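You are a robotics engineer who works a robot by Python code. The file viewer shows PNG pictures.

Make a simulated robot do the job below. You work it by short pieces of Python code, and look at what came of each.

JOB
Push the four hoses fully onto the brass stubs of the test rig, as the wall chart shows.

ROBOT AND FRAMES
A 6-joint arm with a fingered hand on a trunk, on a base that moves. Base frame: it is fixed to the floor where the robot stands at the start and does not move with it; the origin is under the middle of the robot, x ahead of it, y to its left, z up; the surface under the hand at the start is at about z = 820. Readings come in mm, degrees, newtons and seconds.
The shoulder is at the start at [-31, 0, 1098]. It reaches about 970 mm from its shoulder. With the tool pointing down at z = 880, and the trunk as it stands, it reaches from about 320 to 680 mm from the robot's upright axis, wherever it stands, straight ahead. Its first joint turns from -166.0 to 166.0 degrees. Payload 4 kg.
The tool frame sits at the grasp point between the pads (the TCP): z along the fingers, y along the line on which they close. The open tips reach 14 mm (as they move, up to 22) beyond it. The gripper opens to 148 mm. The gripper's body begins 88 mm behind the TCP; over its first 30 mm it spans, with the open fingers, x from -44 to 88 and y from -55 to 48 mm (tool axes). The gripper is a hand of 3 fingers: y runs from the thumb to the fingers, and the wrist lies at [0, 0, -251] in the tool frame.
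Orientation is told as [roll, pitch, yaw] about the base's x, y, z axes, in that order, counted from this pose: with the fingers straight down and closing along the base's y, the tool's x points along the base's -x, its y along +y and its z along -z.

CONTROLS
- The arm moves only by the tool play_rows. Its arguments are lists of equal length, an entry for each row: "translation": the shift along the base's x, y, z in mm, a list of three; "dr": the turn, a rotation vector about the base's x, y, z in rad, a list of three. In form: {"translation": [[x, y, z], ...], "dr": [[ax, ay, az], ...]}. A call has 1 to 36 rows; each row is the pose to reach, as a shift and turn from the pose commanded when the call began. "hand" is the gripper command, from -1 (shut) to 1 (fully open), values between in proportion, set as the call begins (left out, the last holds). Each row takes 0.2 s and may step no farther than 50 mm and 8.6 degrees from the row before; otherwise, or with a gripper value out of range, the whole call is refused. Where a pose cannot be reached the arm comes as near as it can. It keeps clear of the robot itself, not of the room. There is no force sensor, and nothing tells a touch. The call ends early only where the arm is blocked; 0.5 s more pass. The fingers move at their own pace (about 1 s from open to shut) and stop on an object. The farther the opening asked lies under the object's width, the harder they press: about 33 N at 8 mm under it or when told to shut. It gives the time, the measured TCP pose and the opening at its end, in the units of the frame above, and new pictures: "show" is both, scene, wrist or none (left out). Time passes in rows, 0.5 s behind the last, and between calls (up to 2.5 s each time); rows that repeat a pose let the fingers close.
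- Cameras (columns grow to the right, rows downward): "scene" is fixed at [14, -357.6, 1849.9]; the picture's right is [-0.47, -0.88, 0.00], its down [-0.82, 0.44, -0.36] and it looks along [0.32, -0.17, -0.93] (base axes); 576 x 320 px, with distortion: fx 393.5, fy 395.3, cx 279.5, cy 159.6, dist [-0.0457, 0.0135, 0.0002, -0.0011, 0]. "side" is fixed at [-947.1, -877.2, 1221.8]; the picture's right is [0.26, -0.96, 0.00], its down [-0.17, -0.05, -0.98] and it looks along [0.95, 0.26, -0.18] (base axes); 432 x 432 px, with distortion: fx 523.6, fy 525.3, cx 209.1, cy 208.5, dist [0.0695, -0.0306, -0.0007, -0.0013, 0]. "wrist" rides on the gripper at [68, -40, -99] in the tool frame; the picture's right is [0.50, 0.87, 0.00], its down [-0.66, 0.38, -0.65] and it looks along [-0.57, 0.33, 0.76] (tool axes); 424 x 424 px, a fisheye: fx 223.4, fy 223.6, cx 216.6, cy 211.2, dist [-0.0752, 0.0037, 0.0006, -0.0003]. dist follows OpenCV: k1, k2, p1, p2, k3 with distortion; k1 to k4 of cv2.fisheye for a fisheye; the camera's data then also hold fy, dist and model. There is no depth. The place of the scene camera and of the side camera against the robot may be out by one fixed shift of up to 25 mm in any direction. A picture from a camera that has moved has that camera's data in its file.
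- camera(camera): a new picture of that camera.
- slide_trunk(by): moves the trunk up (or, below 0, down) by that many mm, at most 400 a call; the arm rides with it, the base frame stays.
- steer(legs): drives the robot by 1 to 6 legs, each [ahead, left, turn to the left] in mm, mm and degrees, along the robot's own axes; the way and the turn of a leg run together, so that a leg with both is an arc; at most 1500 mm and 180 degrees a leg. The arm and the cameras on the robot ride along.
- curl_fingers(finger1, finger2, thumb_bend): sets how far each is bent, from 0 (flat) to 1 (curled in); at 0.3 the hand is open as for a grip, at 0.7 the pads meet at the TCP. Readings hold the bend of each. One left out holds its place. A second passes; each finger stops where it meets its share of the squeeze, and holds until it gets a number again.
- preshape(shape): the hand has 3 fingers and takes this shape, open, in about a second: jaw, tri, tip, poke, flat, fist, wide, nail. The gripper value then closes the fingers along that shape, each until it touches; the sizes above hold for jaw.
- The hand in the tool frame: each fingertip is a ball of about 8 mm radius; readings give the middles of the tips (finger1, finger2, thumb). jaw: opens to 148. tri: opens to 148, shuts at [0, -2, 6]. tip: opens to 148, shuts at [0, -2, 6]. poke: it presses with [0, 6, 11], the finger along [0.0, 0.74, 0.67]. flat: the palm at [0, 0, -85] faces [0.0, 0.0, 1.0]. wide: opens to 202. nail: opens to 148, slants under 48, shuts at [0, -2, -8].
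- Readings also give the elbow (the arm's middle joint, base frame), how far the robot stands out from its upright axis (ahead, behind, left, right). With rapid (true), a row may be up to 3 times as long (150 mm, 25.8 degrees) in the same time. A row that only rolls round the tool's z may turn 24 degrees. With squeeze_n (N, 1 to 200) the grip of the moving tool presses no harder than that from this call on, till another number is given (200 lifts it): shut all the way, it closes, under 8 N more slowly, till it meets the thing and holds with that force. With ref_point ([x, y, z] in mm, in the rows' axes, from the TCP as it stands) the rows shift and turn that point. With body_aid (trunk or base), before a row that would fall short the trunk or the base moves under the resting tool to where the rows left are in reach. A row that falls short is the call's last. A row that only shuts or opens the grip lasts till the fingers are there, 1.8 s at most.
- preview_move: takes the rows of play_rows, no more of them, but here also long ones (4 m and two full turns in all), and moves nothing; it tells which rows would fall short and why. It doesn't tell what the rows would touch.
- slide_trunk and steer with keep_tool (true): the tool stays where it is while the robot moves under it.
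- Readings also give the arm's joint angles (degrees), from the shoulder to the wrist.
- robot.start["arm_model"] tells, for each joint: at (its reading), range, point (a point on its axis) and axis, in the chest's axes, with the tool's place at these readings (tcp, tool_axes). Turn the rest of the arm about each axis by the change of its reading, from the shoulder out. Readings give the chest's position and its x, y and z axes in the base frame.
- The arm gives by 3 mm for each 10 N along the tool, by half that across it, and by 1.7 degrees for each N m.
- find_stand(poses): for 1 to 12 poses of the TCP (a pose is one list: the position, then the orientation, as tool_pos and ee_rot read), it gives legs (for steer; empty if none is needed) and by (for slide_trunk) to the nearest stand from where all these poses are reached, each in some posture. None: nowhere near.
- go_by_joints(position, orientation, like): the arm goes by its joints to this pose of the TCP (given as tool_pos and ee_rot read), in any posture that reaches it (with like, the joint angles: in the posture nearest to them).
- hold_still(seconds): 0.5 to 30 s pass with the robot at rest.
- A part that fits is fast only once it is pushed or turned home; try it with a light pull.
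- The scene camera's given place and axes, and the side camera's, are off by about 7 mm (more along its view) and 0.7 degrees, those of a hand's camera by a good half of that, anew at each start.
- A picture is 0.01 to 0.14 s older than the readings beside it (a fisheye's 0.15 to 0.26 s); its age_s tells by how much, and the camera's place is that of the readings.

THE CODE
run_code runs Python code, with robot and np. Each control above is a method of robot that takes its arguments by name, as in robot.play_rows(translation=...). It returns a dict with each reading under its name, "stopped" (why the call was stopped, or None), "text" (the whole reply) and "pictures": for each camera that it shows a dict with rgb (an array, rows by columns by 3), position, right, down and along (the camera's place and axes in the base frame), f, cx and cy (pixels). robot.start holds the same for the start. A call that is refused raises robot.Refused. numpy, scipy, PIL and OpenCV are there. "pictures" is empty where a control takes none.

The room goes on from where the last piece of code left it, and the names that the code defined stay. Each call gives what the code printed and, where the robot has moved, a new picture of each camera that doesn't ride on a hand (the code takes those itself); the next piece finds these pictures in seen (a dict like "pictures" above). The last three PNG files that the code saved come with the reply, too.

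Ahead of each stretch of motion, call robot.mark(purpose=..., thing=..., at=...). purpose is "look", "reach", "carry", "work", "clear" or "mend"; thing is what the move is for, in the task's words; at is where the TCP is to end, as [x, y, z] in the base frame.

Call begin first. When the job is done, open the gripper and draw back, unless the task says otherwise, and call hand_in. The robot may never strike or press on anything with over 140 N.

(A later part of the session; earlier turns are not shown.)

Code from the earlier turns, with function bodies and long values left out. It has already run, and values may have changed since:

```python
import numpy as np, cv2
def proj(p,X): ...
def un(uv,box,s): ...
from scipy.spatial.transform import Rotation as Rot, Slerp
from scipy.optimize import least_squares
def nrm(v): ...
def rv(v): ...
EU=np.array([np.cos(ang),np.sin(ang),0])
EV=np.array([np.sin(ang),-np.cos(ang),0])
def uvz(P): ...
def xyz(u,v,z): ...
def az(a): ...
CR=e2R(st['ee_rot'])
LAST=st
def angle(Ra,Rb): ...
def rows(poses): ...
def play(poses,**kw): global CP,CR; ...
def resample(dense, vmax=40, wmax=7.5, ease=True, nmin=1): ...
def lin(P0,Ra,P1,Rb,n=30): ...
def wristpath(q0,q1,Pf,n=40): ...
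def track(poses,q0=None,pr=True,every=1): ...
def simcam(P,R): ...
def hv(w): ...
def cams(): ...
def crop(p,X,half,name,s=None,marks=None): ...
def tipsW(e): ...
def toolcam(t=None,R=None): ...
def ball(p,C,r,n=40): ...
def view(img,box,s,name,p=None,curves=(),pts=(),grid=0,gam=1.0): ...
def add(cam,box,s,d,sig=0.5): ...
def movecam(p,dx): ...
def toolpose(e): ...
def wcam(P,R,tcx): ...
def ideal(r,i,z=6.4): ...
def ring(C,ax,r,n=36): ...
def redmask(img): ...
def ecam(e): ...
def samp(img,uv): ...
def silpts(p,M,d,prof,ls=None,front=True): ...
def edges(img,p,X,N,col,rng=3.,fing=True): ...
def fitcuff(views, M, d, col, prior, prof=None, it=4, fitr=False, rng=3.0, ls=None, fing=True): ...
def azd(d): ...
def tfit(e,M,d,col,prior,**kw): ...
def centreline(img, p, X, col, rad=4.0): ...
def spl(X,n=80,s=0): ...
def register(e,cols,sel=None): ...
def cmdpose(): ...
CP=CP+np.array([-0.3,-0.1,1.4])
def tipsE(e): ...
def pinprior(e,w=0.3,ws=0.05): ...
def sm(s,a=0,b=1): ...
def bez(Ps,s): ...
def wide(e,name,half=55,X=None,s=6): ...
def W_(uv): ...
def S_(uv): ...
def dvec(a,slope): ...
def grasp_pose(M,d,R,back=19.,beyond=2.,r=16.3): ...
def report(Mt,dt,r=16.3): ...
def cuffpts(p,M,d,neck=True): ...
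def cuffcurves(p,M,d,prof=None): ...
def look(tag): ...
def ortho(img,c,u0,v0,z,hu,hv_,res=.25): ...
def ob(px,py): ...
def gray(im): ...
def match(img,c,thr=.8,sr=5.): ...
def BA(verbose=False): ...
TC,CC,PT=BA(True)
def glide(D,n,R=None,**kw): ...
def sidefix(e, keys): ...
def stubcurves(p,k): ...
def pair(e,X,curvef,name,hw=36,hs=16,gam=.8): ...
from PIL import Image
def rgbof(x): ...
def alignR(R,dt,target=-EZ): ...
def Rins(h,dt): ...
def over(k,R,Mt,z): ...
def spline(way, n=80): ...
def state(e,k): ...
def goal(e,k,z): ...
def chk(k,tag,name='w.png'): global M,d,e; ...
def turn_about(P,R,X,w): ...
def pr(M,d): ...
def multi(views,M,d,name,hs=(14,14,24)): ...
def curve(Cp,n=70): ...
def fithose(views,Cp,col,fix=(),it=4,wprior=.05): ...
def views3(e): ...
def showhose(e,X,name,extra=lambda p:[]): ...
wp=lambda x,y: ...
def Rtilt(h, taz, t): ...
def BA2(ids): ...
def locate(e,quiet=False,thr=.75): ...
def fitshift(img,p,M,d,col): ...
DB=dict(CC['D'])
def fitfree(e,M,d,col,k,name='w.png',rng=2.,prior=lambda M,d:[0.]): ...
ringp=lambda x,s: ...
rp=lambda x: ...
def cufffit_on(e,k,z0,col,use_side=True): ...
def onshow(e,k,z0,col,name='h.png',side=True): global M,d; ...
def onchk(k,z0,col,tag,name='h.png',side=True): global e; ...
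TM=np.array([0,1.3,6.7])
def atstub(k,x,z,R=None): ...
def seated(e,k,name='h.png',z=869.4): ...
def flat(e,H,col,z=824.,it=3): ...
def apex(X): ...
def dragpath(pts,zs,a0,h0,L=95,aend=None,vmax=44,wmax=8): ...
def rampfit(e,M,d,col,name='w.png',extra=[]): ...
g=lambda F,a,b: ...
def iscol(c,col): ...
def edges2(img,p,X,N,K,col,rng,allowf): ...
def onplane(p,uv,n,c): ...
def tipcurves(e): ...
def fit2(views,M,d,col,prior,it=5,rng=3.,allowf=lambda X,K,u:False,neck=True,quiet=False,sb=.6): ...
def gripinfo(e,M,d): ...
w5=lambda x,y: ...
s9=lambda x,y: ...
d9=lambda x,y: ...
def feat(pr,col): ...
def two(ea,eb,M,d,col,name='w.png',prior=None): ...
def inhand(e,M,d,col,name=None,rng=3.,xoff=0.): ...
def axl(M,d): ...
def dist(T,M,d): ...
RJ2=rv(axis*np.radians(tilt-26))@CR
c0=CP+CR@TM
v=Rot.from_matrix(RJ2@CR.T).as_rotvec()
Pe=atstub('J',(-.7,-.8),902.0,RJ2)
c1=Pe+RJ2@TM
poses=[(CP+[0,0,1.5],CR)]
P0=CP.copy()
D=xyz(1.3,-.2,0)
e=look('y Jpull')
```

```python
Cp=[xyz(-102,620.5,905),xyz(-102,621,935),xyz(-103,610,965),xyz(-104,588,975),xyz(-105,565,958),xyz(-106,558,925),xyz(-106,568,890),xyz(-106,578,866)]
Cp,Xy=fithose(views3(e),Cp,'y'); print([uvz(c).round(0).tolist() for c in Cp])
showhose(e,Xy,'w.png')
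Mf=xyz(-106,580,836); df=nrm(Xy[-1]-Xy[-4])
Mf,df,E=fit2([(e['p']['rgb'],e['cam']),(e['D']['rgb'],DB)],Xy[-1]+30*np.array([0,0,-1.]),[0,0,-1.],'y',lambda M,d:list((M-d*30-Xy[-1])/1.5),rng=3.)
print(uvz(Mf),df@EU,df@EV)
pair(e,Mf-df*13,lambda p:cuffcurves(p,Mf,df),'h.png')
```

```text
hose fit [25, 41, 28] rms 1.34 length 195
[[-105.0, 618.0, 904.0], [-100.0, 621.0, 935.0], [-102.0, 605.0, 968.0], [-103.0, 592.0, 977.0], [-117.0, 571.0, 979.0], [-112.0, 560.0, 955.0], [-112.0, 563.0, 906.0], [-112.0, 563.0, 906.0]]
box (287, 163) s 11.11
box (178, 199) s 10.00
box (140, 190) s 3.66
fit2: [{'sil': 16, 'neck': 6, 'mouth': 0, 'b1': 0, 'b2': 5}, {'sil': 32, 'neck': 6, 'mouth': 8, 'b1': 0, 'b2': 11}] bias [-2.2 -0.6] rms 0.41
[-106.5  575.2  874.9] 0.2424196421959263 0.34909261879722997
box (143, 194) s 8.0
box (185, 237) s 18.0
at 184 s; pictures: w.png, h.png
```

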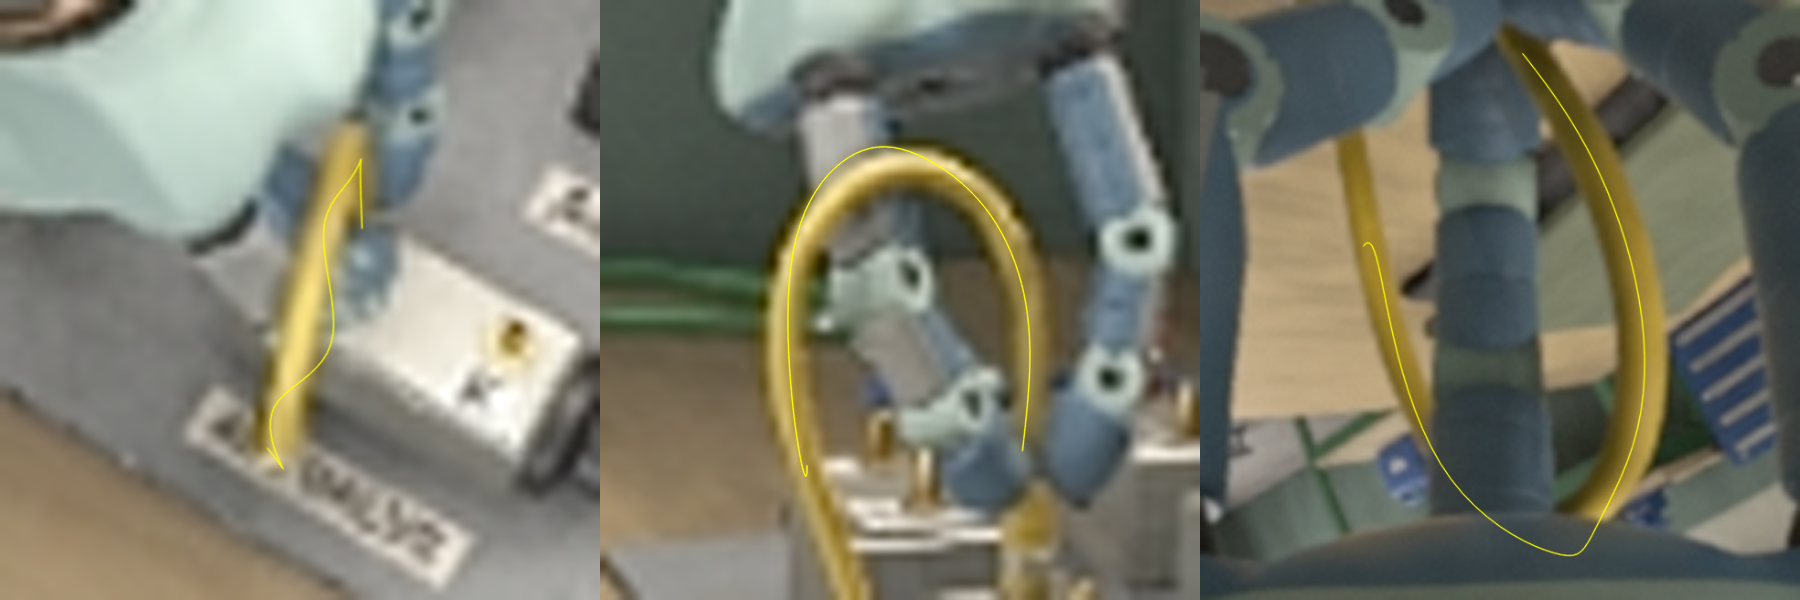

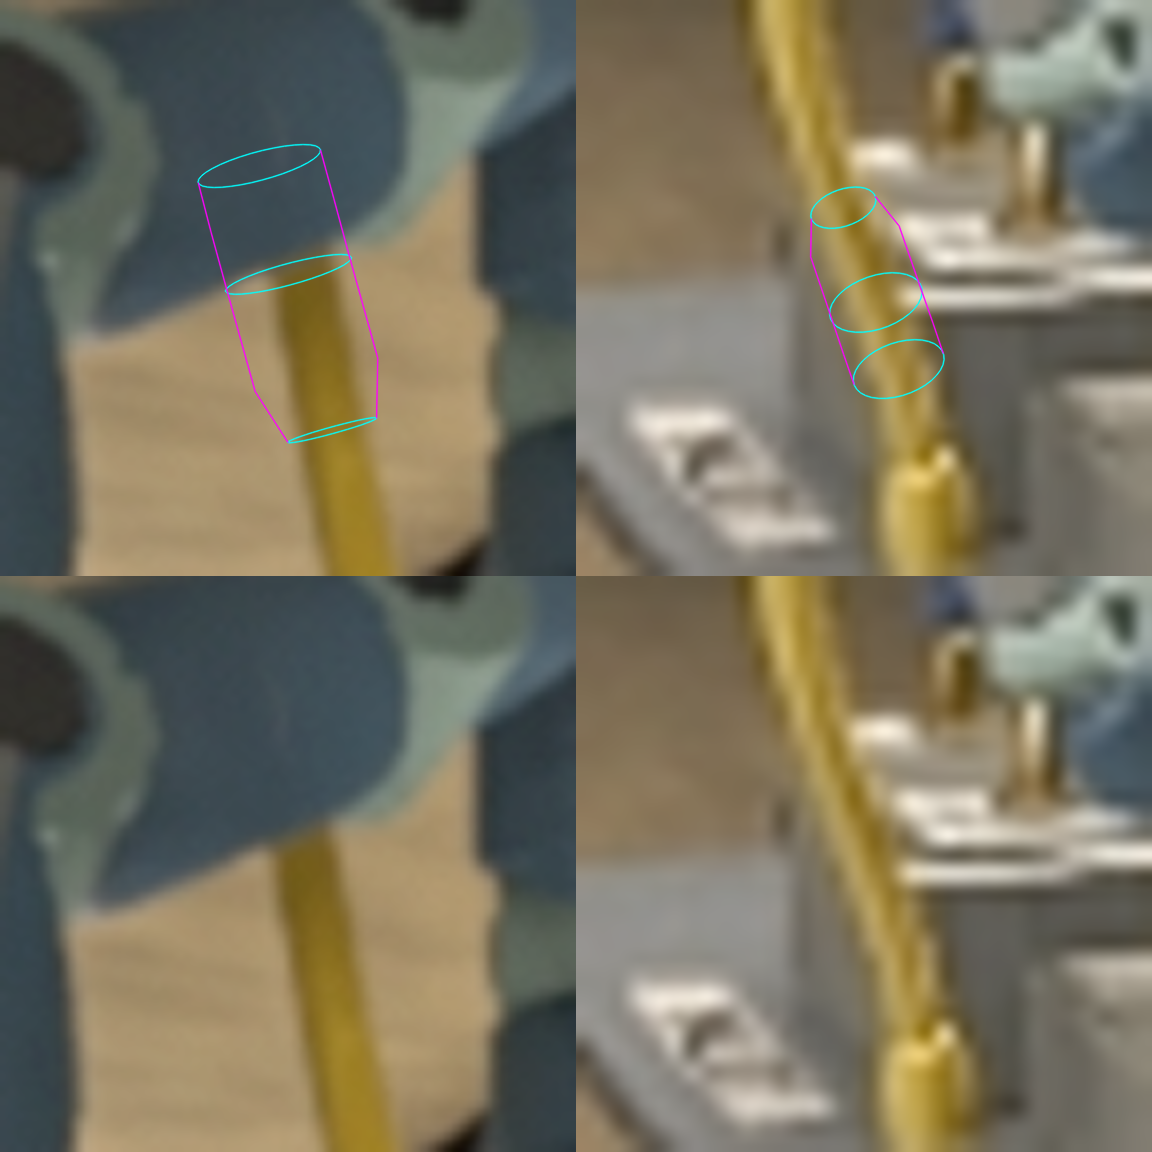

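```python
def onplane(p,px,X0,n):
    o=p['position']; dv=un(p,px) if False else None
sp=lambda x,y:np.array([175+(x-630+.5)/7-.5,199+(y+.5)/7-.5])
def hit(p,px,X0,n):
    f=lambda X:np.r_[proj(p,X)-px,(X-X0)@n]
    return least_squares(f,np.array(X0,float)).x
pts=[(953,300),(953,230),(930,150),(865,115),(800,150),(778,240),(800,340),(831,425)]
n=az(31-3)
Cp=[hit(DB,sp(*q),PT['J'],n) for q in pts]; print([uvz(c).round(0).tolist() for c in Cp])
Xy=curve(Cp); showhose(e,Xy,'w.png')
f=lambda X:np.r_[proj(DB,X)-sp(838,503),proj(e['cam'],X)-wp(424,457)]
s=least_squares(f,xyz(-105,578,845)); print(uvz(s.x),s.fun)
Mf,df,E=fit2([(e['p']['rgb'],e['cam']),(e['D']['rgb'],DB)],s.x-[0,0,8],[0,0,-1.],'y',lambda M,d:[d@EU/.05],rng=2.,neck=False)
print(uvz(Mf),df@EU,df@EV)
pair(e,Mf-df*13,lambda p:cuffcurves(p,Mf,df),'h.png',hw=24)
```

```text
[[-102.0, 622.0, 907.0], [-102.0, 622.0, 932.0], [-102.0, 613.0, 960.0], [-100.0, 591.0, 973.0], [-99.0, 569.0, 961.0], [-99.0, 561.0, 931.0], [-99.0, 569.0, 896.0], [-100.0, 579.0, 866.0]]
box (287, 163) s 12.00
box (172, 201) s 8.33
box (136, 186) s 3.80
[-109.1  579.9  840.9] [ 0.2  0.1 -0.   0.1]
fit2: [{'sil': 0, 'neck': 0, 'mouth': 6, 'b1': 4, 'b2': 13}, {'sil': 25, 'neck': 0, 'mouth': 2, 'b1': 1, 'b2': 15}] bias [-0.1 -0.1] rms 0.29
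[-109.4  581.6  837.1] -0.0035462745388981716 0.19954373009666654
box (148, 166) s 12.0
box (188, 251) s 18.0
at 184 s; pictures: w.png, h.png
```

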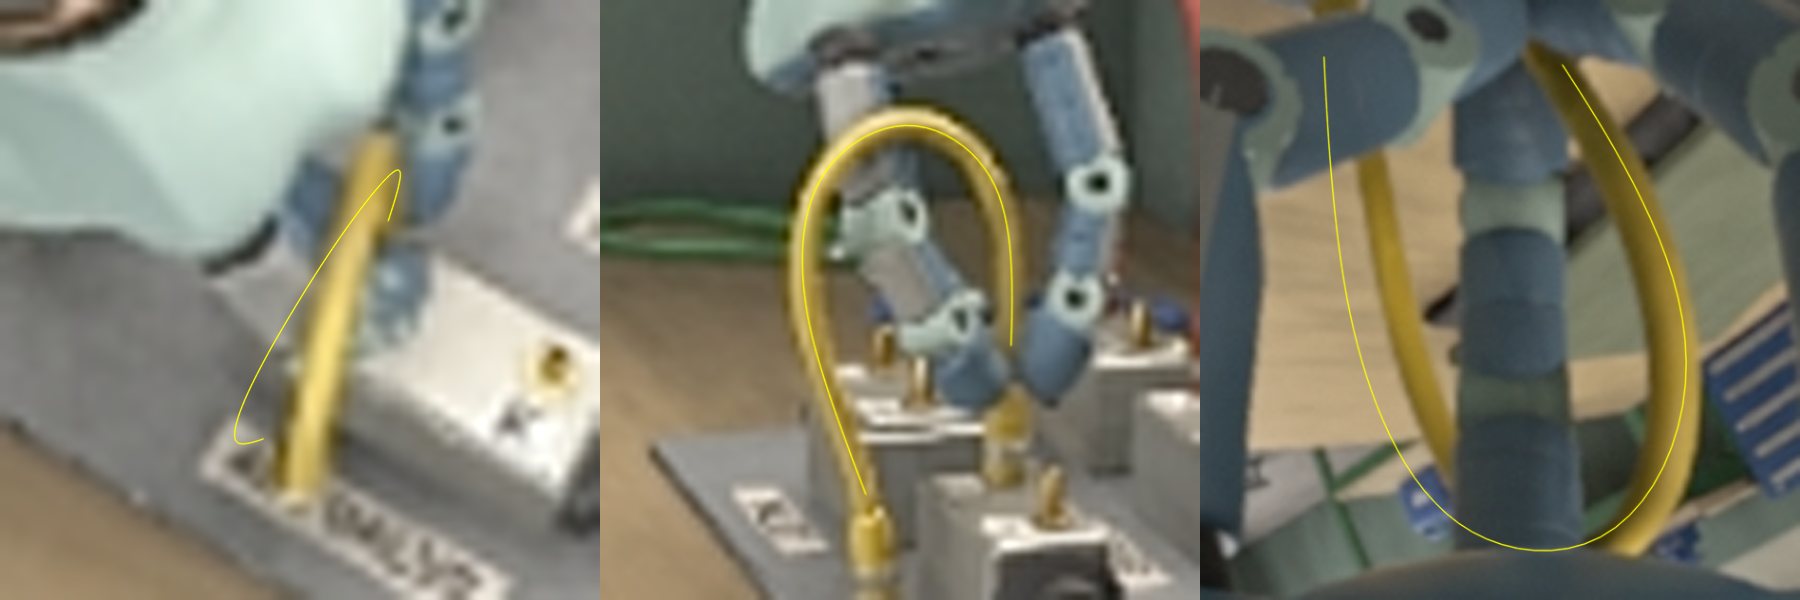

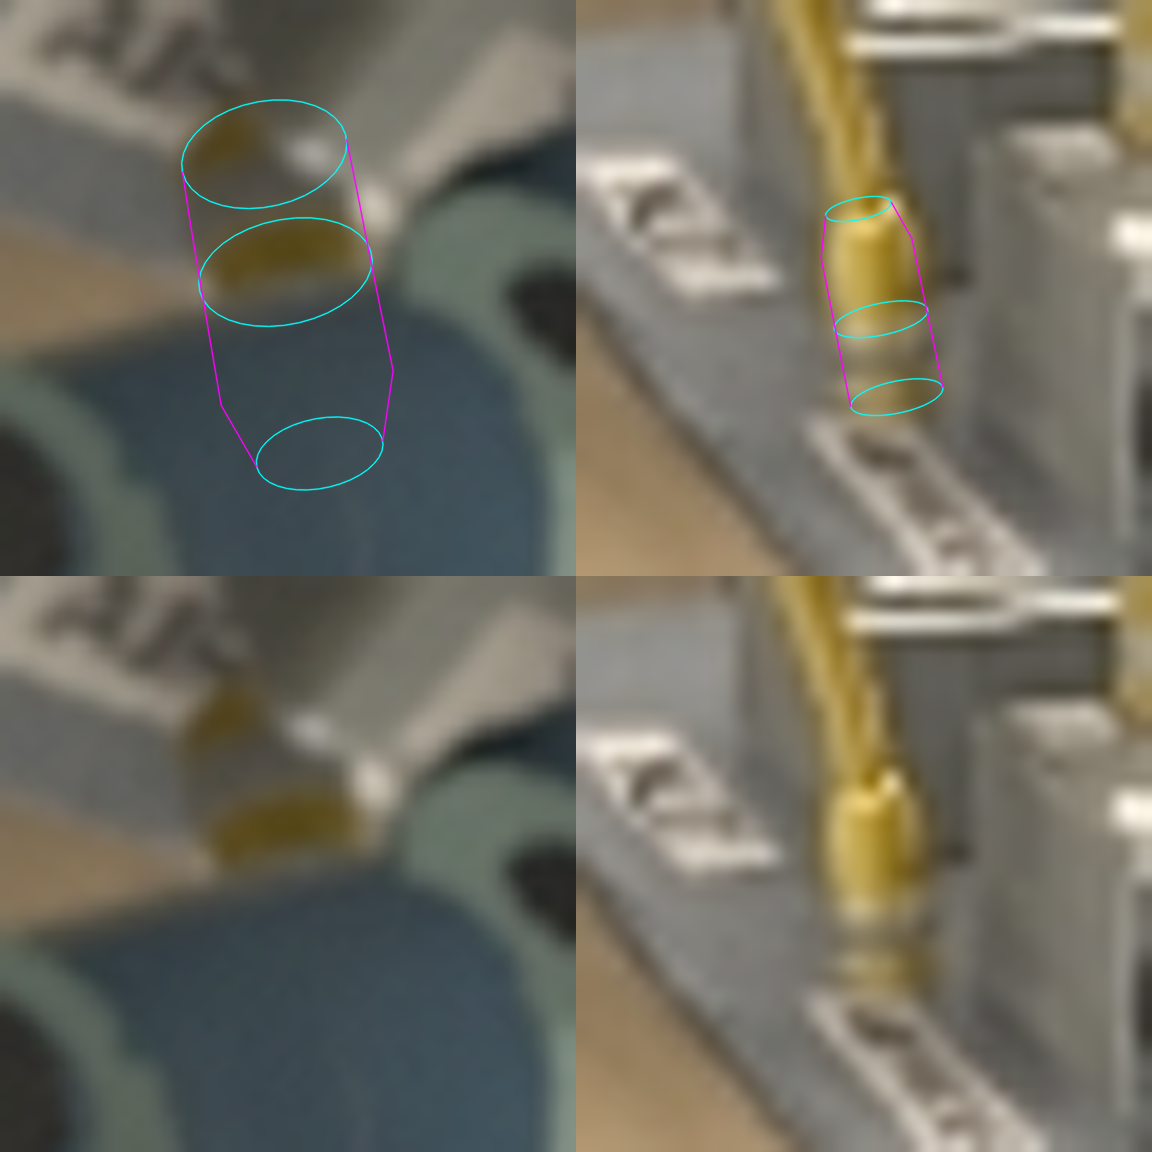

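```python
def handpts(P,R,r=9.5):
    # rough centre lines of the digits (tri), with radii, and points on palm/body
    pts=[];rad=[];nm=[]
    g=r-9.5
    prof=np.array([(r,6.5),(25+g*.85,-11),(40+g*.5,-41),(35,-88)])
    for a,name in ((30,'f1'),(150,'f2'),(270,'th')):
        c,s=np.cos(np.radians(a)),np.sin(np.radians(a))
        for i in range(3):
            for f in np.linspace(0,1,6)[:-1]:
                q=prof[i]*(1-f)+prof[i+1]*f; pts.append([q[0]*c,q[0]*s,q[1]]); rad.append(8 if i==0 else 10); nm.append(name+str(i))
    for z in (-92,-110,-130):
        for a in np.radians(np.arange(0,360,20)):
            for rr in ((38,20,0) if z==-92 else (38,)): pts.append([rr*np.cos(a),rr*np.sin(a),z]); rad.append(8); nm.append('palm')
    for q,rr in (((68,-40,-103),20),((45,-26,-110),20),((0,0,-160),42),((0,0,-200),42),((0,0,-251),50)): pts.append(q); rad.append(rr); nm.append('cam' if q[0] else 'wrist')
    return P+np.array(pts,float)@R.T,np.array(rad,float),nm
BLK={'tap':(30,101,685,723),'carb':(-84,-14,685,723),'air':(-198,-127,685,745),'inlet':(-24,63,595,637),'valve':(-185,-85,597,634)}
UV=lambda X:np.c_[X@EU,X@EV,X[:,2]]
print(UV(np.array([PT['J']])),uvz(PT['J']))
def clear(P,R,r,curves,skip=''):
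    X,rad,nm=handpts(P,R,r); out={}
    for k,C in curves.items():
        D=np.linalg.norm(X[:,None]-C[None],axis=2).min(1)-rad-3.7; i=D.argmin(); out[k]=(round(D[i]),nm[i])
    U=UV(X); best=(1e9,)
    for k,(u0,u1,v0,v1) in BLK.items():
        D=np.linalg.norm(np.c_[np.maximum(0,np.maximum(u0-U[:,0],U[:,0]-u1)),np.maximum(0,np.maximum(v0-U[:,1],U[:,1]-v1)),np.maximum(0,U[:,2]-867)],axis=1)-rad; i=D.argmin(); best=min(best,(round(D[i]),nm[i],k))
    for k in PT:
        if k in skip: continue
        D=np.linalg.norm(X-PT[k]+[0,0,1.5],axis=1)-rad-3.2; i=D.argmin(); best=min(best,(round(D[i]),nm[i],k))
    D=U[:,2]-rad-827; i=D.argmin(); best=min(best,(round(D[i]),nm[i],'plate'))
    D=853-U[:,1]-rad; i=D.argmin(); best=min(best,(round(D[i]),nm[i],'wall'))
    out['rig']=best
    return out
XR=curve([xyz(-30.5,710.4,870),xyz(-31,710.4,900),xyz(-33,712,950),xyz(-12,713,1000),xyz(27,713,1015),xyz(66,713,1000),xyz(86,712,950),xyz(84,710,900),xyz(84,710,870)])
Xy=curve([xyz(-102,620.5,870),xyz(-102,621,900),xyz(-103,622,932),xyz(-105,613,960),xyz(-108,591,972),xyz(-111,569,960),xyz(-112,560,930),xyz(-111,567,896),xyz(-109.5,577,864),xyz(-109.4,580.5,837)])
showhose(e,Xy,'w.png',lambda p:[(XR,1),(handpts(e['P'],e['R'])[0][:45],1)])
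def ringpose(u,v,z,h,t,taz=None):
    R=Rtilt(h,h if taz is None else taz,t); return (xyz(u,v,z)-R@TM,R)
c=uvz(CP+CR@TM); print(c)
way=[(CP+[0,0,2.5],CR),ringpose(-85,616.5,902,45,27),ringpose(-62,606,903,52,29),ringpose(-55,575,897,72,32),ringpose(-74,545,884,97,35),ringpose(-103,543,872,112,36)]
poses=resample(spline(way),vmax=30,wmax=8)
for P,R in poses: print(uvz(P+R@TM).round(0),clear(P,R,22,{'y':Xy,'r':XR},'J'))
P,R=ringpose(-109.5,576.5,865,112,36); print(clear(P,R,19,{'y':Xy,'r':XR},'J'))
```

```text
[[-102.1  620.5  881.7]] [-102.1  620.5  881.7]
box (288, 163) s 11.11
box (166, 202) s 7.14
box (123, 151) s 3.19
[-102.4  620.4  897.6]
[-93. 619. 901.] {'y': (1, 'f22'), 'r': (32, 'cam'), 'rig': (19, 'th0', 'valve')}
[-75. 614. 903.] {'y': (15, 'f22'), 'r': (45, 'cam'), 'rig': (23, 'th1', 'H')}
[-59. 603. 903.] {'y': (25, 'f21'), 'r': (61, 'f12'), 'rig': (21, 'th0', 'inlet')}
[-55. 592. 901.] {'y': (24, 'f21'), 'r': (74, 'f12'), 'rig': (21, 'th0', 'inlet')}
[-54. 580. 898.] {'y': (21, 'f21'), 'r': (90, 'f11'), 'rig': (28, 'th0', 'inlet')}
[-56. 569. 895.] {'y': (19, 'f21'), 'r': (103, 'f11'), 'rig': (34, 'f10', 'inlet')}
[-61. 559. 892.] {'y': (17, 'f21'), 'r': (116, 'f11'), 'rig': (36, 'f10', 'inlet')}
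[-67. 551. 888.] {'y': (16, 'f21'), 'r': (128, 'f11'), 'rig': (40, 'th0', 'plate')}
[-74. 545. 884.] {'y': (15, 'f21'), 'r': (137, 'f11'), 'rig': (36, 'th0', 'plate')}
[-87. 542. 878.] {'y': (14, 'f20'), 'r': (145, 'f11'), 'rig': (30, 'th0', 'plate')}
[-98. 542. 874.] {'y': (14, 'f20'), 'r': (149, 'f11'), 'rig': (25, 'th0', 'plate')}
[-103.  543.  872.] {'y': (16, 'f20'), 'r': (151, 'f11'), 'rig': (23, 'th0', 'plate')}
{'y': (6, 'f20'), 'r': (124, 'f11'), 'rig': (4, 'f10', 'valve')}
at 184 s; pictures: w.png
```

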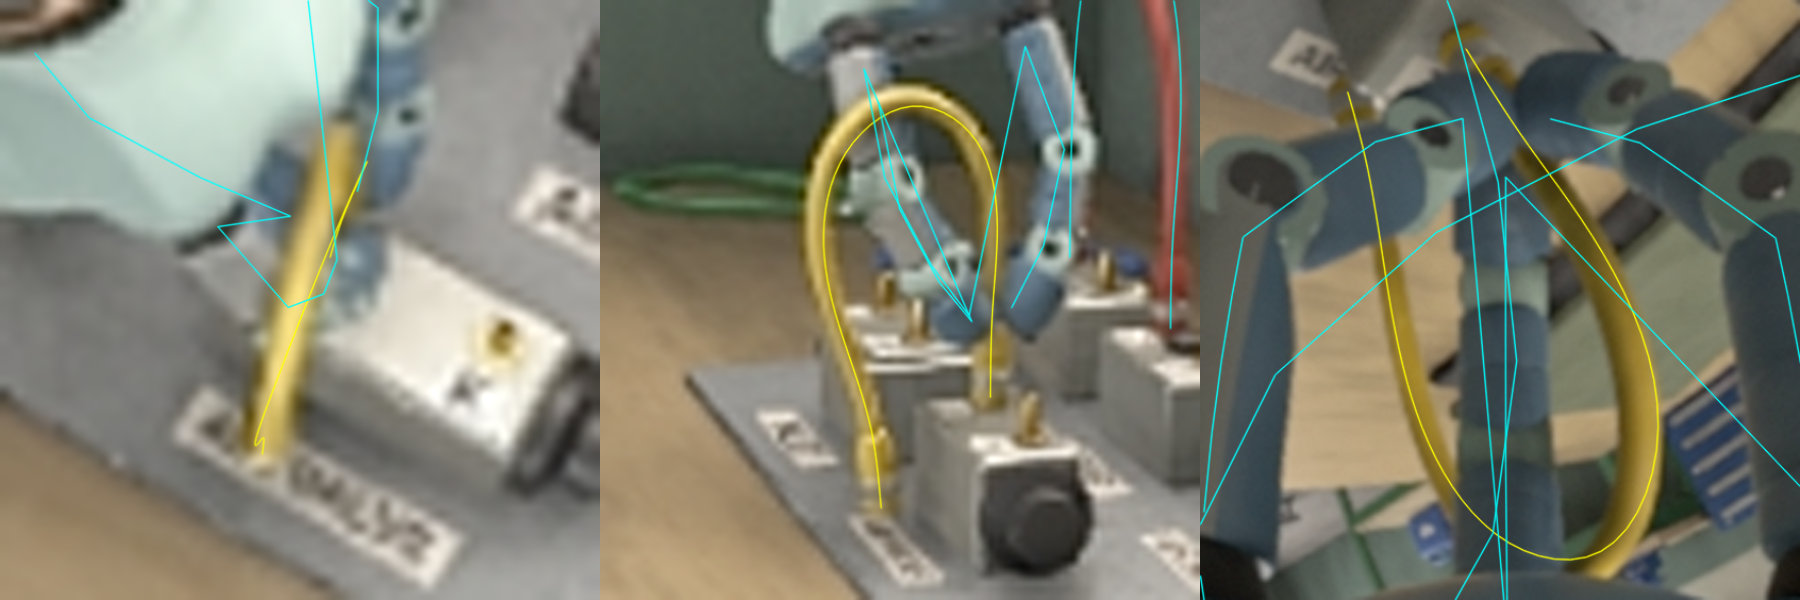

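```python
r=play([(CP+[0,0,2.5],CR)]*2)
e=look('y Jpull2'); locate(e); seated(e,'J')
t,dd=rows([(CP,CR)]+poses+[poses[-1]]*2); print(robot.preview_move(translation=t,dr=dd)['text'])
```

```text
t=184.8 stop=None pos=[ 236.1 -579.8  905.2] err=[ 0.5  1.3 -0.4] rot_err=[ 0.  -0.3  0.1] q=[ 56.5  44.1   0.   79.4 -24.1  47.4  96.1] w=0.0 bend=[0.68, 0.68, 0.7] tips=[[9.6, 3.7, 6.7], [-8.3, 3.6, 6.7], [-0.5, -6.4, 5.1]] chest=[-59.8, 0.2, 1102.8]
snap 96 y Jpull2 cam in tool [ 68.2 -39.7 -98.6]
locate ['tC', 'tD', 'tE', 'tF', 'tH', 'l3', 'l4', 'l5', 'l6'] shift [0.47, -0.27, -0.5, -0.2, 0.18, -0.03] res 0.31 vs cmd [ 1.4 -1.4 -1.4]
toolpose vs cmd [ 1.2 -0.8 -0.9] tips-stub [[1.2, 8.3, 900.1], [-2.8, -9.2, 899.3], [8.4, -3.7, 896.7]]
would fall short: row 11, 12, 13, 14, 15 (row 11: joint 6 at its end (1 is at the shoulder); short by 5.0 mm and 2.0 degrees; another posture of the arm reaches the last pose; with body_aid the robot looks for a place from which the rows are in reach)
fingertips at the last pose, as now bent (base frame): [[203.0, -517.0, 873.0], [185.0, -524.0, 873.0], [190.0, -511.0, 868.0]]
at 185 s; pictures: scene, side, h.png
```

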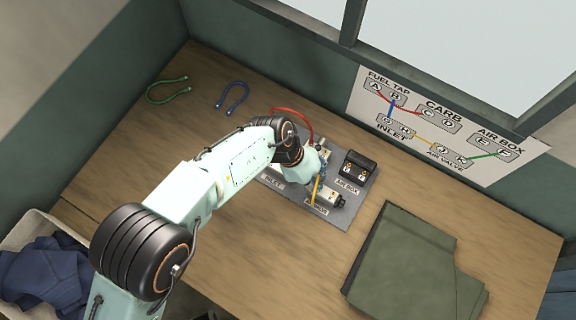

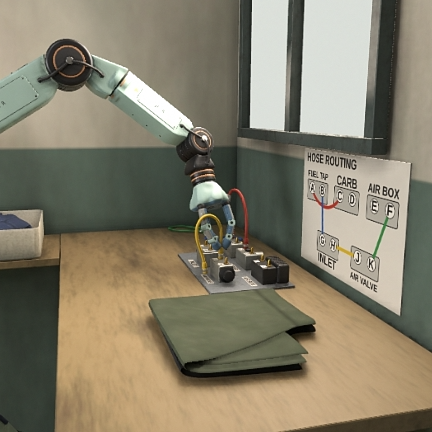

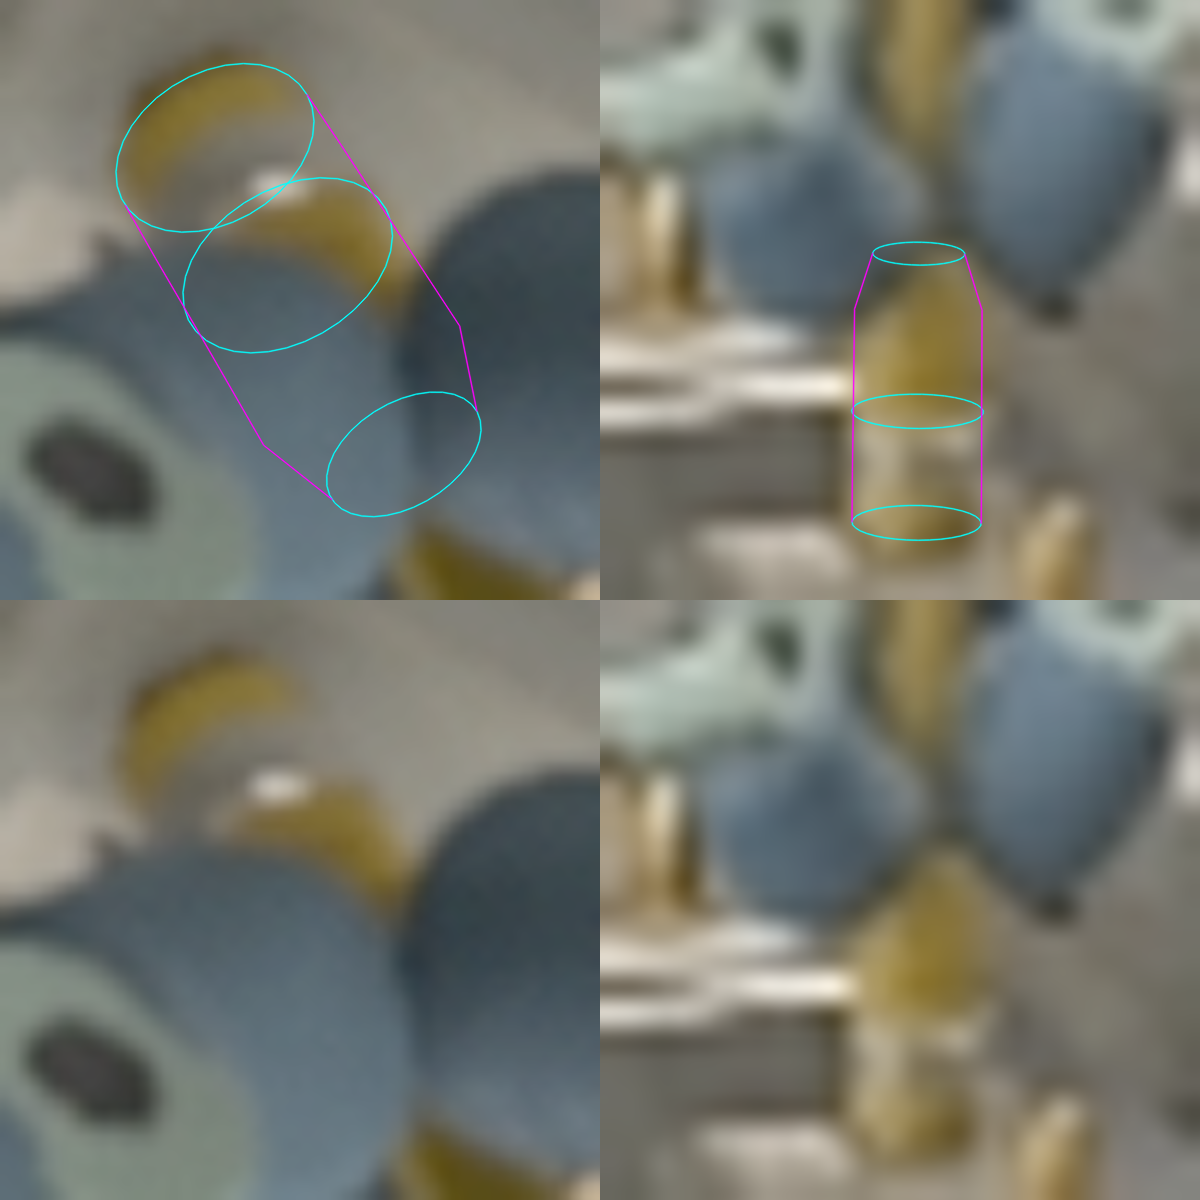

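```python
am=robot.start['arm_model']; print(am)
def mkway(h,t,taz,u=-103,v=543,z=872):
    return [(CP,CR),ringpose(-85,616.5,902,45,27),ringpose(-62,606,903,52,28),ringpose(-55,575,897,45+(h-45)*.4,26+(t-26)*.6,45+(taz-45)*.4),ringpose(-74,545,884,45+(h-45)*.78,26+(t-26)*.9,45+(taz-45)*.78),ringpose(u,v,z,h,t,taz)]
for h,t,taz in ((112,30,112),(112,26,112),(105,36,90),(100,36,80),(112,36,85),(95,38,95)):
    poses=resample(spline(mkway(h,t,taz)),vmax=30,wmax=8)+[ringpose(-109.5,576.5,865,h,t,taz)]
    tt,dd=rows(poses); print((h,t,taz),robot.preview_move(translation=tt,dr=dd)['text'].split('\n')[0][:130],clear(*poses[-1],19,{'y':Xy},'J'),clear(*poses[-1],9.5,{'y':Xy[:58]},'J'))
```

```text
{'at': [79.84, 0.39, 0.0, 105.53, 9.16, 72.71, -172.46], 'range': [[-164.0, 164.0], [-84.0, 118.0], [0.0, 0.0], [2.0, 147.0], [-164.0, 164.0], [-115.0, 115.0], [-172.0, 172.0]], 'point': [[30.0, 0.0, -167.5], [30.0, 0.0, 0.0], [30.1, -0.8, 112.3], [37.2, -39.9, 374.1], [57.7, -154.9, 380.4], [97.6, -377.3, 315.9], [108.4, -377.3, 246.7]], 'axis': [[0.0, 0.0, -1.0], [0.9843, 0.1763, 0.0], [0.0, 0.0, 0.0], [0.9843, 0.1763, 0.0], [0.1696, -0.9466, -0.2743], [0.9795, 0.1311, 0.1532], [0.1545, 0.0, -0.988]], 'slides': [False, False, False, False, False, False, False], 'tcp': [136.3, -377.3, 68.2], 'tool_axes': [[-0.988, 0.0002, -0.1545], [0.0002, 1.0, 0.0], [0.1545, 0.0, -0.988]]}
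(112, 30, 112) would fall short: row 9, 10, 11 (row 9: the arm can't take that pose from this posture; short by 3.0 mm and 1.0 degrees; another p {'y': (3, 'palm'), 'rig': (3, 'f10', 'valve')} {'y': (3, 'palm'), 'rig': (8, 'f10', 'valve')}
(112, 26, 112) every row is in reach {'y': (-1, 'palm'), 'rig': (3, 'f10', 'valve')} {'y': (-1, 'palm'), 'rig': (8, 'f10', 'valve')}
(105, 36, 90) every row is in reach {'y': (5, 'f20'), 'rig': (1, 'f10', 'valve')} {'y': (1, 'f20'), 'rig': (7, 'f10', 'valve')}
(100, 36, 80) every row is in reach {'y': (1, 'f22'), 'rig': (-1, 'f10', 'valve')} {'y': (-1, 'f22'), 'rig': (6, 'f10', 'valve')}
(112, 36, 85) every row is in reach {'y': (-2, 'f22'), 'rig': (2, 'f10', 'valve')} {'y': (-4, 'f22'), 'rig': (8, 'f10', 'valve')}
(95, 38, 95) every row is in reach {'y': (6, 'f20'), 'rig': (0, 'f10', 'valve')} {'y': (3, 'f20'), 'rig': (7, 'f10', 'valve')}
at 185 s; pictures: scene, side
```

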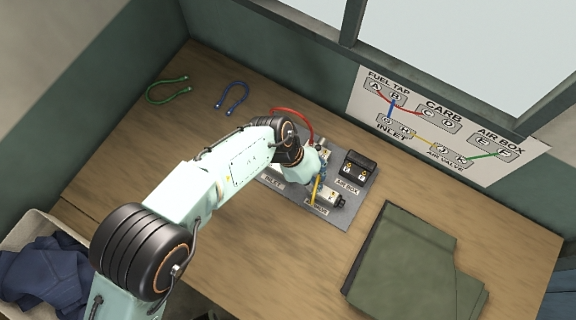

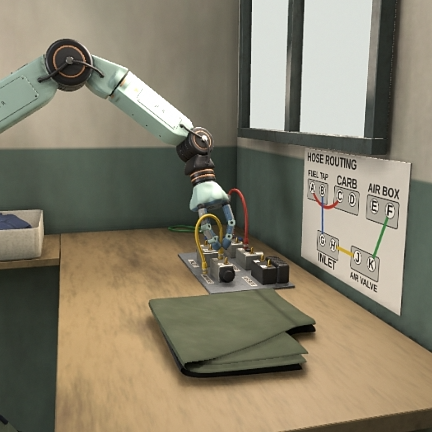

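```python
AM={k:np.array(v) for k,v in am.items()}
def fkq(q):
    Rr=np.eye(3); t=np.zeros(3)
    for i in range(7):
        a=AM['axis'][i]
        if not a.any(): continue
        Ri=rv(nrm(a)*np.radians(q[i]-AM['at'][i])); p=AM['point'][i]
        t=t+Rr@(p-Ri@p); Rr=Rr@Ri
    Cx=np.array(LAST['chest axes']).T; C=np.array(LAST['chest position'])
    return C+Cx@(Rr@AM['tcp']+t), Cx@Rr@AM['tool_axes'].T
q0=np.array(LAST['joint angles']); P_,R_=fkq(q0); print(P_-CP,angle(Rot.from_matrix(R_).as_matrix(),CR))
def ikq(P,R,q):
    idx=[0,1,3,4,5,6]
    def f(x):
        qq=np.zeros(7); qq[idx]=x; a,b=fkq(qq); return np.r_[a-P,200*Rot.from_matrix(b@R.T).as_rotvec()]
    s=least_squares(f,np.array(q)[idx]); qq=np.zeros(7); qq[idx]=s.x; return qq
def joints(poses,every=1):
    q=np.array(LAST['joint angles']); out=[]
    for P,R in poses: q=ikq(P,R,q); out.append(q)
    return np.array(out)[:,[0,1,3,4,5,6]]
for h,t,taz in ((105,34,92),(102,33,90)):
    poses=resample(spline(mkway(h,t,taz)),vmax=30,wmax=8)+[ringpose(-109.5,576.5,865,h,t,taz)]
    print(joints(poses).round(0).astype(int).tolist()); print(clear(*poses[-1],19,{'y':Xy},'J'),clear(*poses[-1],9.5,{'y':Xy[:55]},'J'))
```

```text
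[ 0.9  1.4 -1.6] 0.27955048070097577
[[55, 44, 79, -25, 50, 97], [53, 43, 81, -27, 48, 97], [51, 39, 88, -31, 43, 95], [51, 37, 95, -36, 38, 94], [51, 34, 102, -43, 31, 94], [51, 32, 108, -52, 25, 96], [53, 31, 113, -64, 19, 100], [56, 30, 117, -83, 14, 109], [58, 31, 118, -104, 11, 123], [60, 31, 119, -116, 10, 132], [61, 35, 112, -100, 9, 115]]
{'y': (5, 'f20'), 'rig': (1, 'f10', 'valve')} {'y': (4, 'f21'), 'rig': (7, 'f10', 'valve')}
[[55, 44, 79, -25, 49, 97], [53, 43, 81, -27, 49, 97], [51, 40, 88, -31, 44, 95], [51, 37, 94, -35, 38, 94], [51, 34, 101, -41, 32, 94], [52, 32, 107, -49, 26, 94], [53, 31, 112, -59, 20, 97], [56, 30, 116, -74, 15, 103], [58, 31, 117, -91, 11, 113], [60, 31, 118, -101, 10, 120], [60, 35, 111, -84, 9, 102]]
{'y': (5, 'f20'), 'rig': (0, 'f10', 'valve')} {'y': (4, 'f21'), 'rig': (7, 'f10', 'valve')}
at 185 s; pictures: none, as the robot has not moved
```

```python
h,t,taz=105,31,90
poses=resample(spline(mkway(h,t,taz,v=546)),vmax=28,wmax=7)
print(joints(poses).round(0).astype(int).tolist()); print(clear(*ringpose(-109.5,576.5,865,h,t,taz),19,{'y':Xy},'J'))
robot.mark(purpose='reach',thing='free end of the yellow hose',at=poses[-1][0].tolist())
r=play([(CP,CR)]+poses+[poses[-1]]*2,hand=hv(26))
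e=look('y2 pre'); locate(e)
wide(e,'wd.png',45,PT['J']+[0,0,20],7)
Image.fromarray(e['p']['rgb']).resize((1060,1060),Image.BICUBIC).save('full.png')
```

```text
[[56, 44, 79, -25, 49, 97], [54, 43, 80, -26, 49, 97], [52, 41, 86, -29, 45, 96], [51, 38, 90, -32, 41, 93], [51, 36, 96, -35, 37, 91], [51, 34, 101, -38, 32, 89], [52, 33, 105, -43, 27, 88], [53, 31, 109, -49, 22, 87], [55, 31, 113, -56, 18, 87], [57, 31, 115, -66, 13, 89], [59, 31, 116, -75, 10, 93], [60, 32, 116, -80, 8, 95]]
{'y': (5, 'f22'), 'rig': (1, 'f10', 'valve')}
t=188.6 stop=None pos=[ 193.3 -516.2  875.9] err=[-0.2 -0.  -1.2] rot_err=[ 0.2 -0.2 -0.1] q=[ 60.2  31.7   0.  115.7 -79.9   8.1  94.9] w=27.2 bend=[0.63, 0.63, 0.63] tips=[[18.7, 10.5, 6.3], [-17.9, 10.0, 6.3], [-0.9, -21.1, 6.3]] chest=[-60.1, 0.2, 1102.9]
snap 97 y2 pre cam in tool [ 69.2 -39.8 -98.5]
locate ['tD', 'tH', 'l4'] shift [-0.24, -0.9, 0.61, -0.01, -0.01, 0.01] res 0.07 vs cmd [-0.5 -0.1 -0.6]
S box (273, 137) s 7
D box (175, 199) s 7
at 189 s; pictures: scene, side, wd.png, full.png
```

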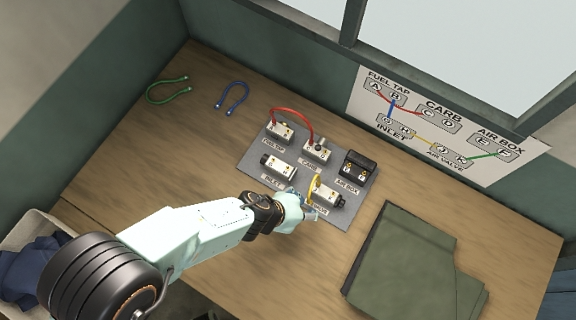

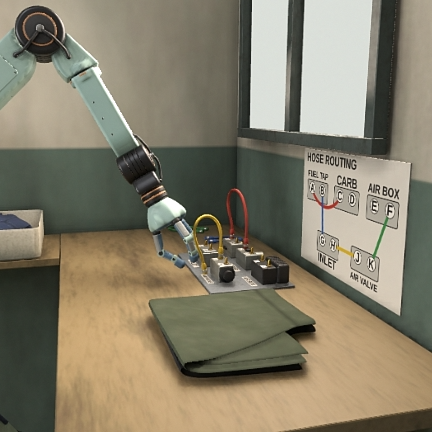

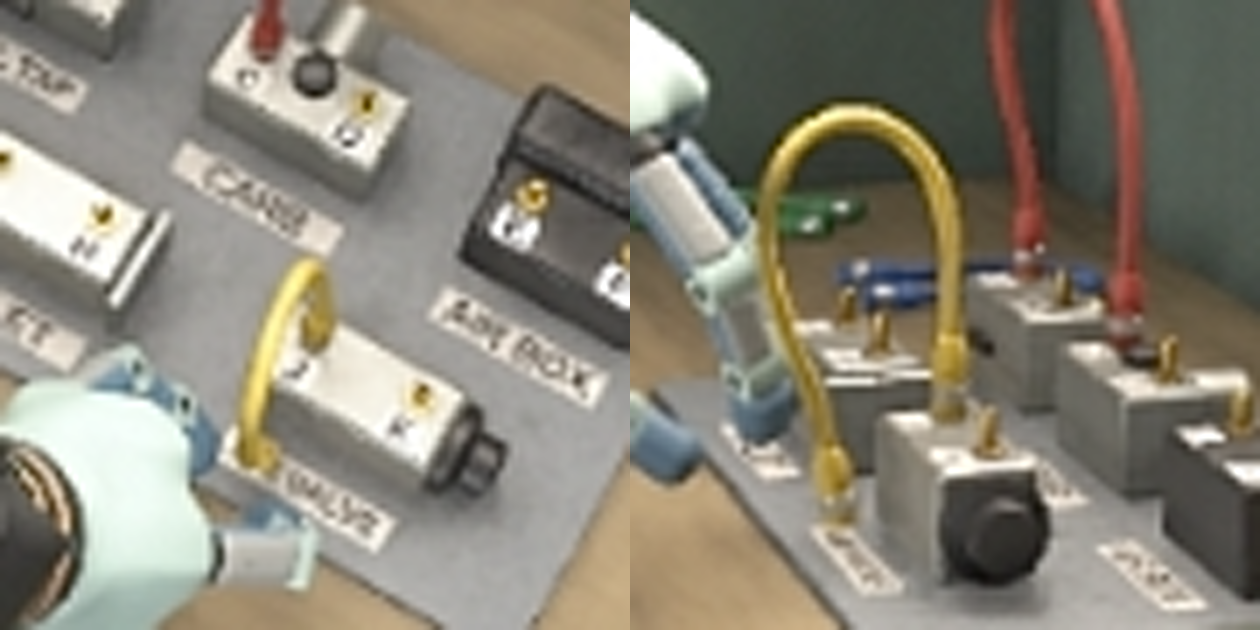

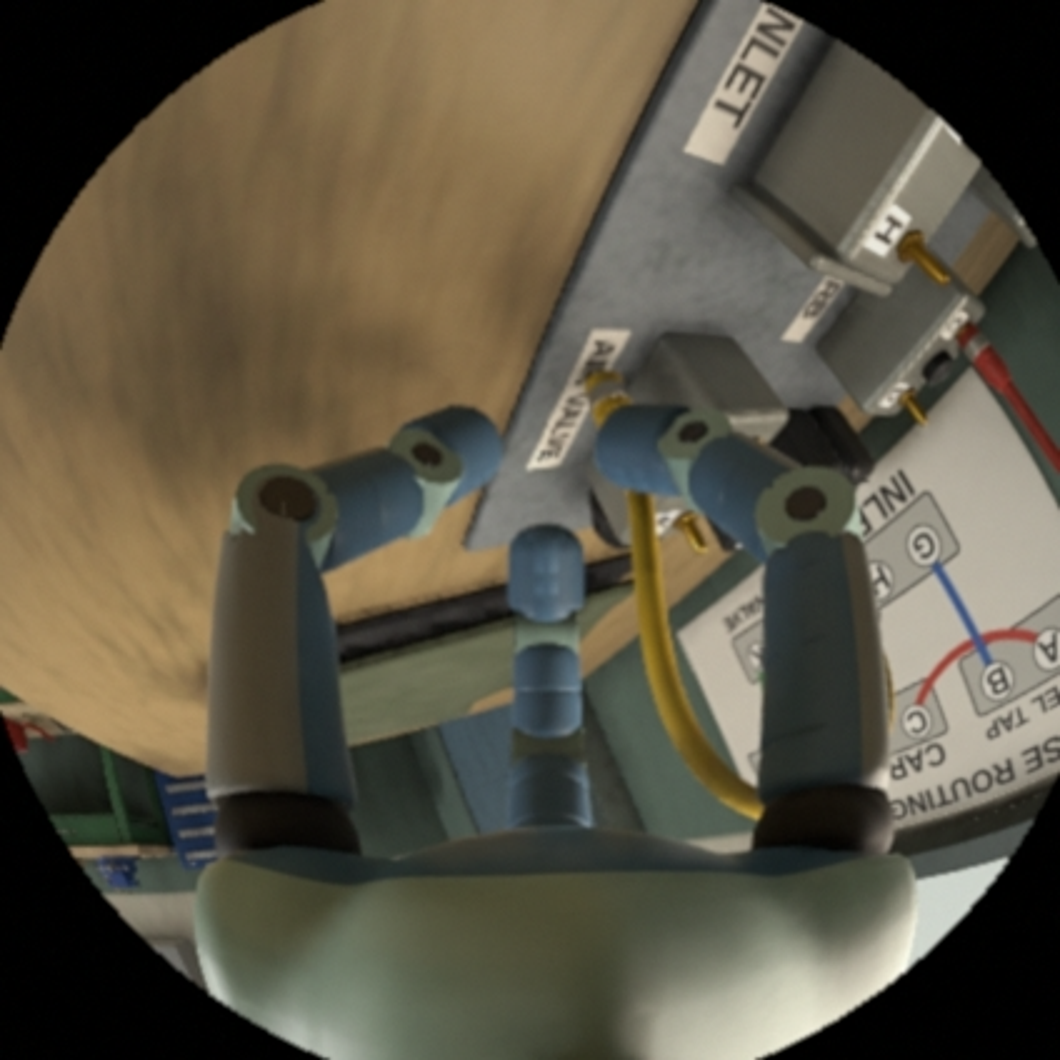

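```python
f=lambda X:np.r_[proj(DB,X)-sp(837,503),proj(e['cam'],X)-wp(606,391)]
s=least_squares(f,xyz(-105,578,845)); print(uvz(s.x),s.fun)
Mf,df,E=fit2([(e['p']['rgb'],e['cam']),(e['D']['rgb'],DB)],s.x-[0,0,8],nrm(xyz(0,.15,-1)),'y',lambda M,d:[0.],rng=2.,neck=False)
print(uvz(Mf),df@EU,df@EV, uvz(Mf-27*df))
pair(e,Mf-df*13,lambda p:cuffcurves(p,Mf,df),'h.png',hw=24)
Cp=[xyz(-102,620.5,900),xyz(-101,622,932),xyz(-98,613,960),xyz(-96,591,972),xyz(-96,567,960),xyz(-97,557,930),xyz(-101,564,896),Mf-30*df]
Cp,X=fithose(views3(e),Cp,'y',fix=(0,7),wprior=.25); print([uvz(c).round(0).tolist() for c in Cp]); showhose(e,X,'w.png')
```

```text
[-105.   579.5  839.1] [-0.3  0.3  0.1  0.1]
fit2: [{'sil': 2, 'neck': 0, 'mouth': 14, 'b1': 7, 'b2': 14}, {'sil': 25, 'neck': 0, 'mouth': 0, 'b1': 0, 'b2': 15}] bias [-0.3 -0.2] rms 0.25
[-105.3  579.9  835. ] 0.048262113494289764 0.12926268520339704 [-106.6  576.4  861.7]
box (221, 141) s 12.0
box (188, 252) s 18.0
hose fit [14, 46, 15] rms 0.88 length 223
[[-102.0, 620.0, 900.0], [-101.0, 620.0, 932.0], [-96.0, 611.0, 959.0], [-94.0, 591.0, 972.0], [-104.0, 562.0, 963.0], [-112.0, 557.0, 929.0], [-108.0, 565.0, 894.0], [-107.0, 576.0, 865.0]]
box (287, 162) s 11.11
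box (171, 202) s 8.33
box (219, 170) s 3.61
at 189 s; pictures: h.png, w.png
```

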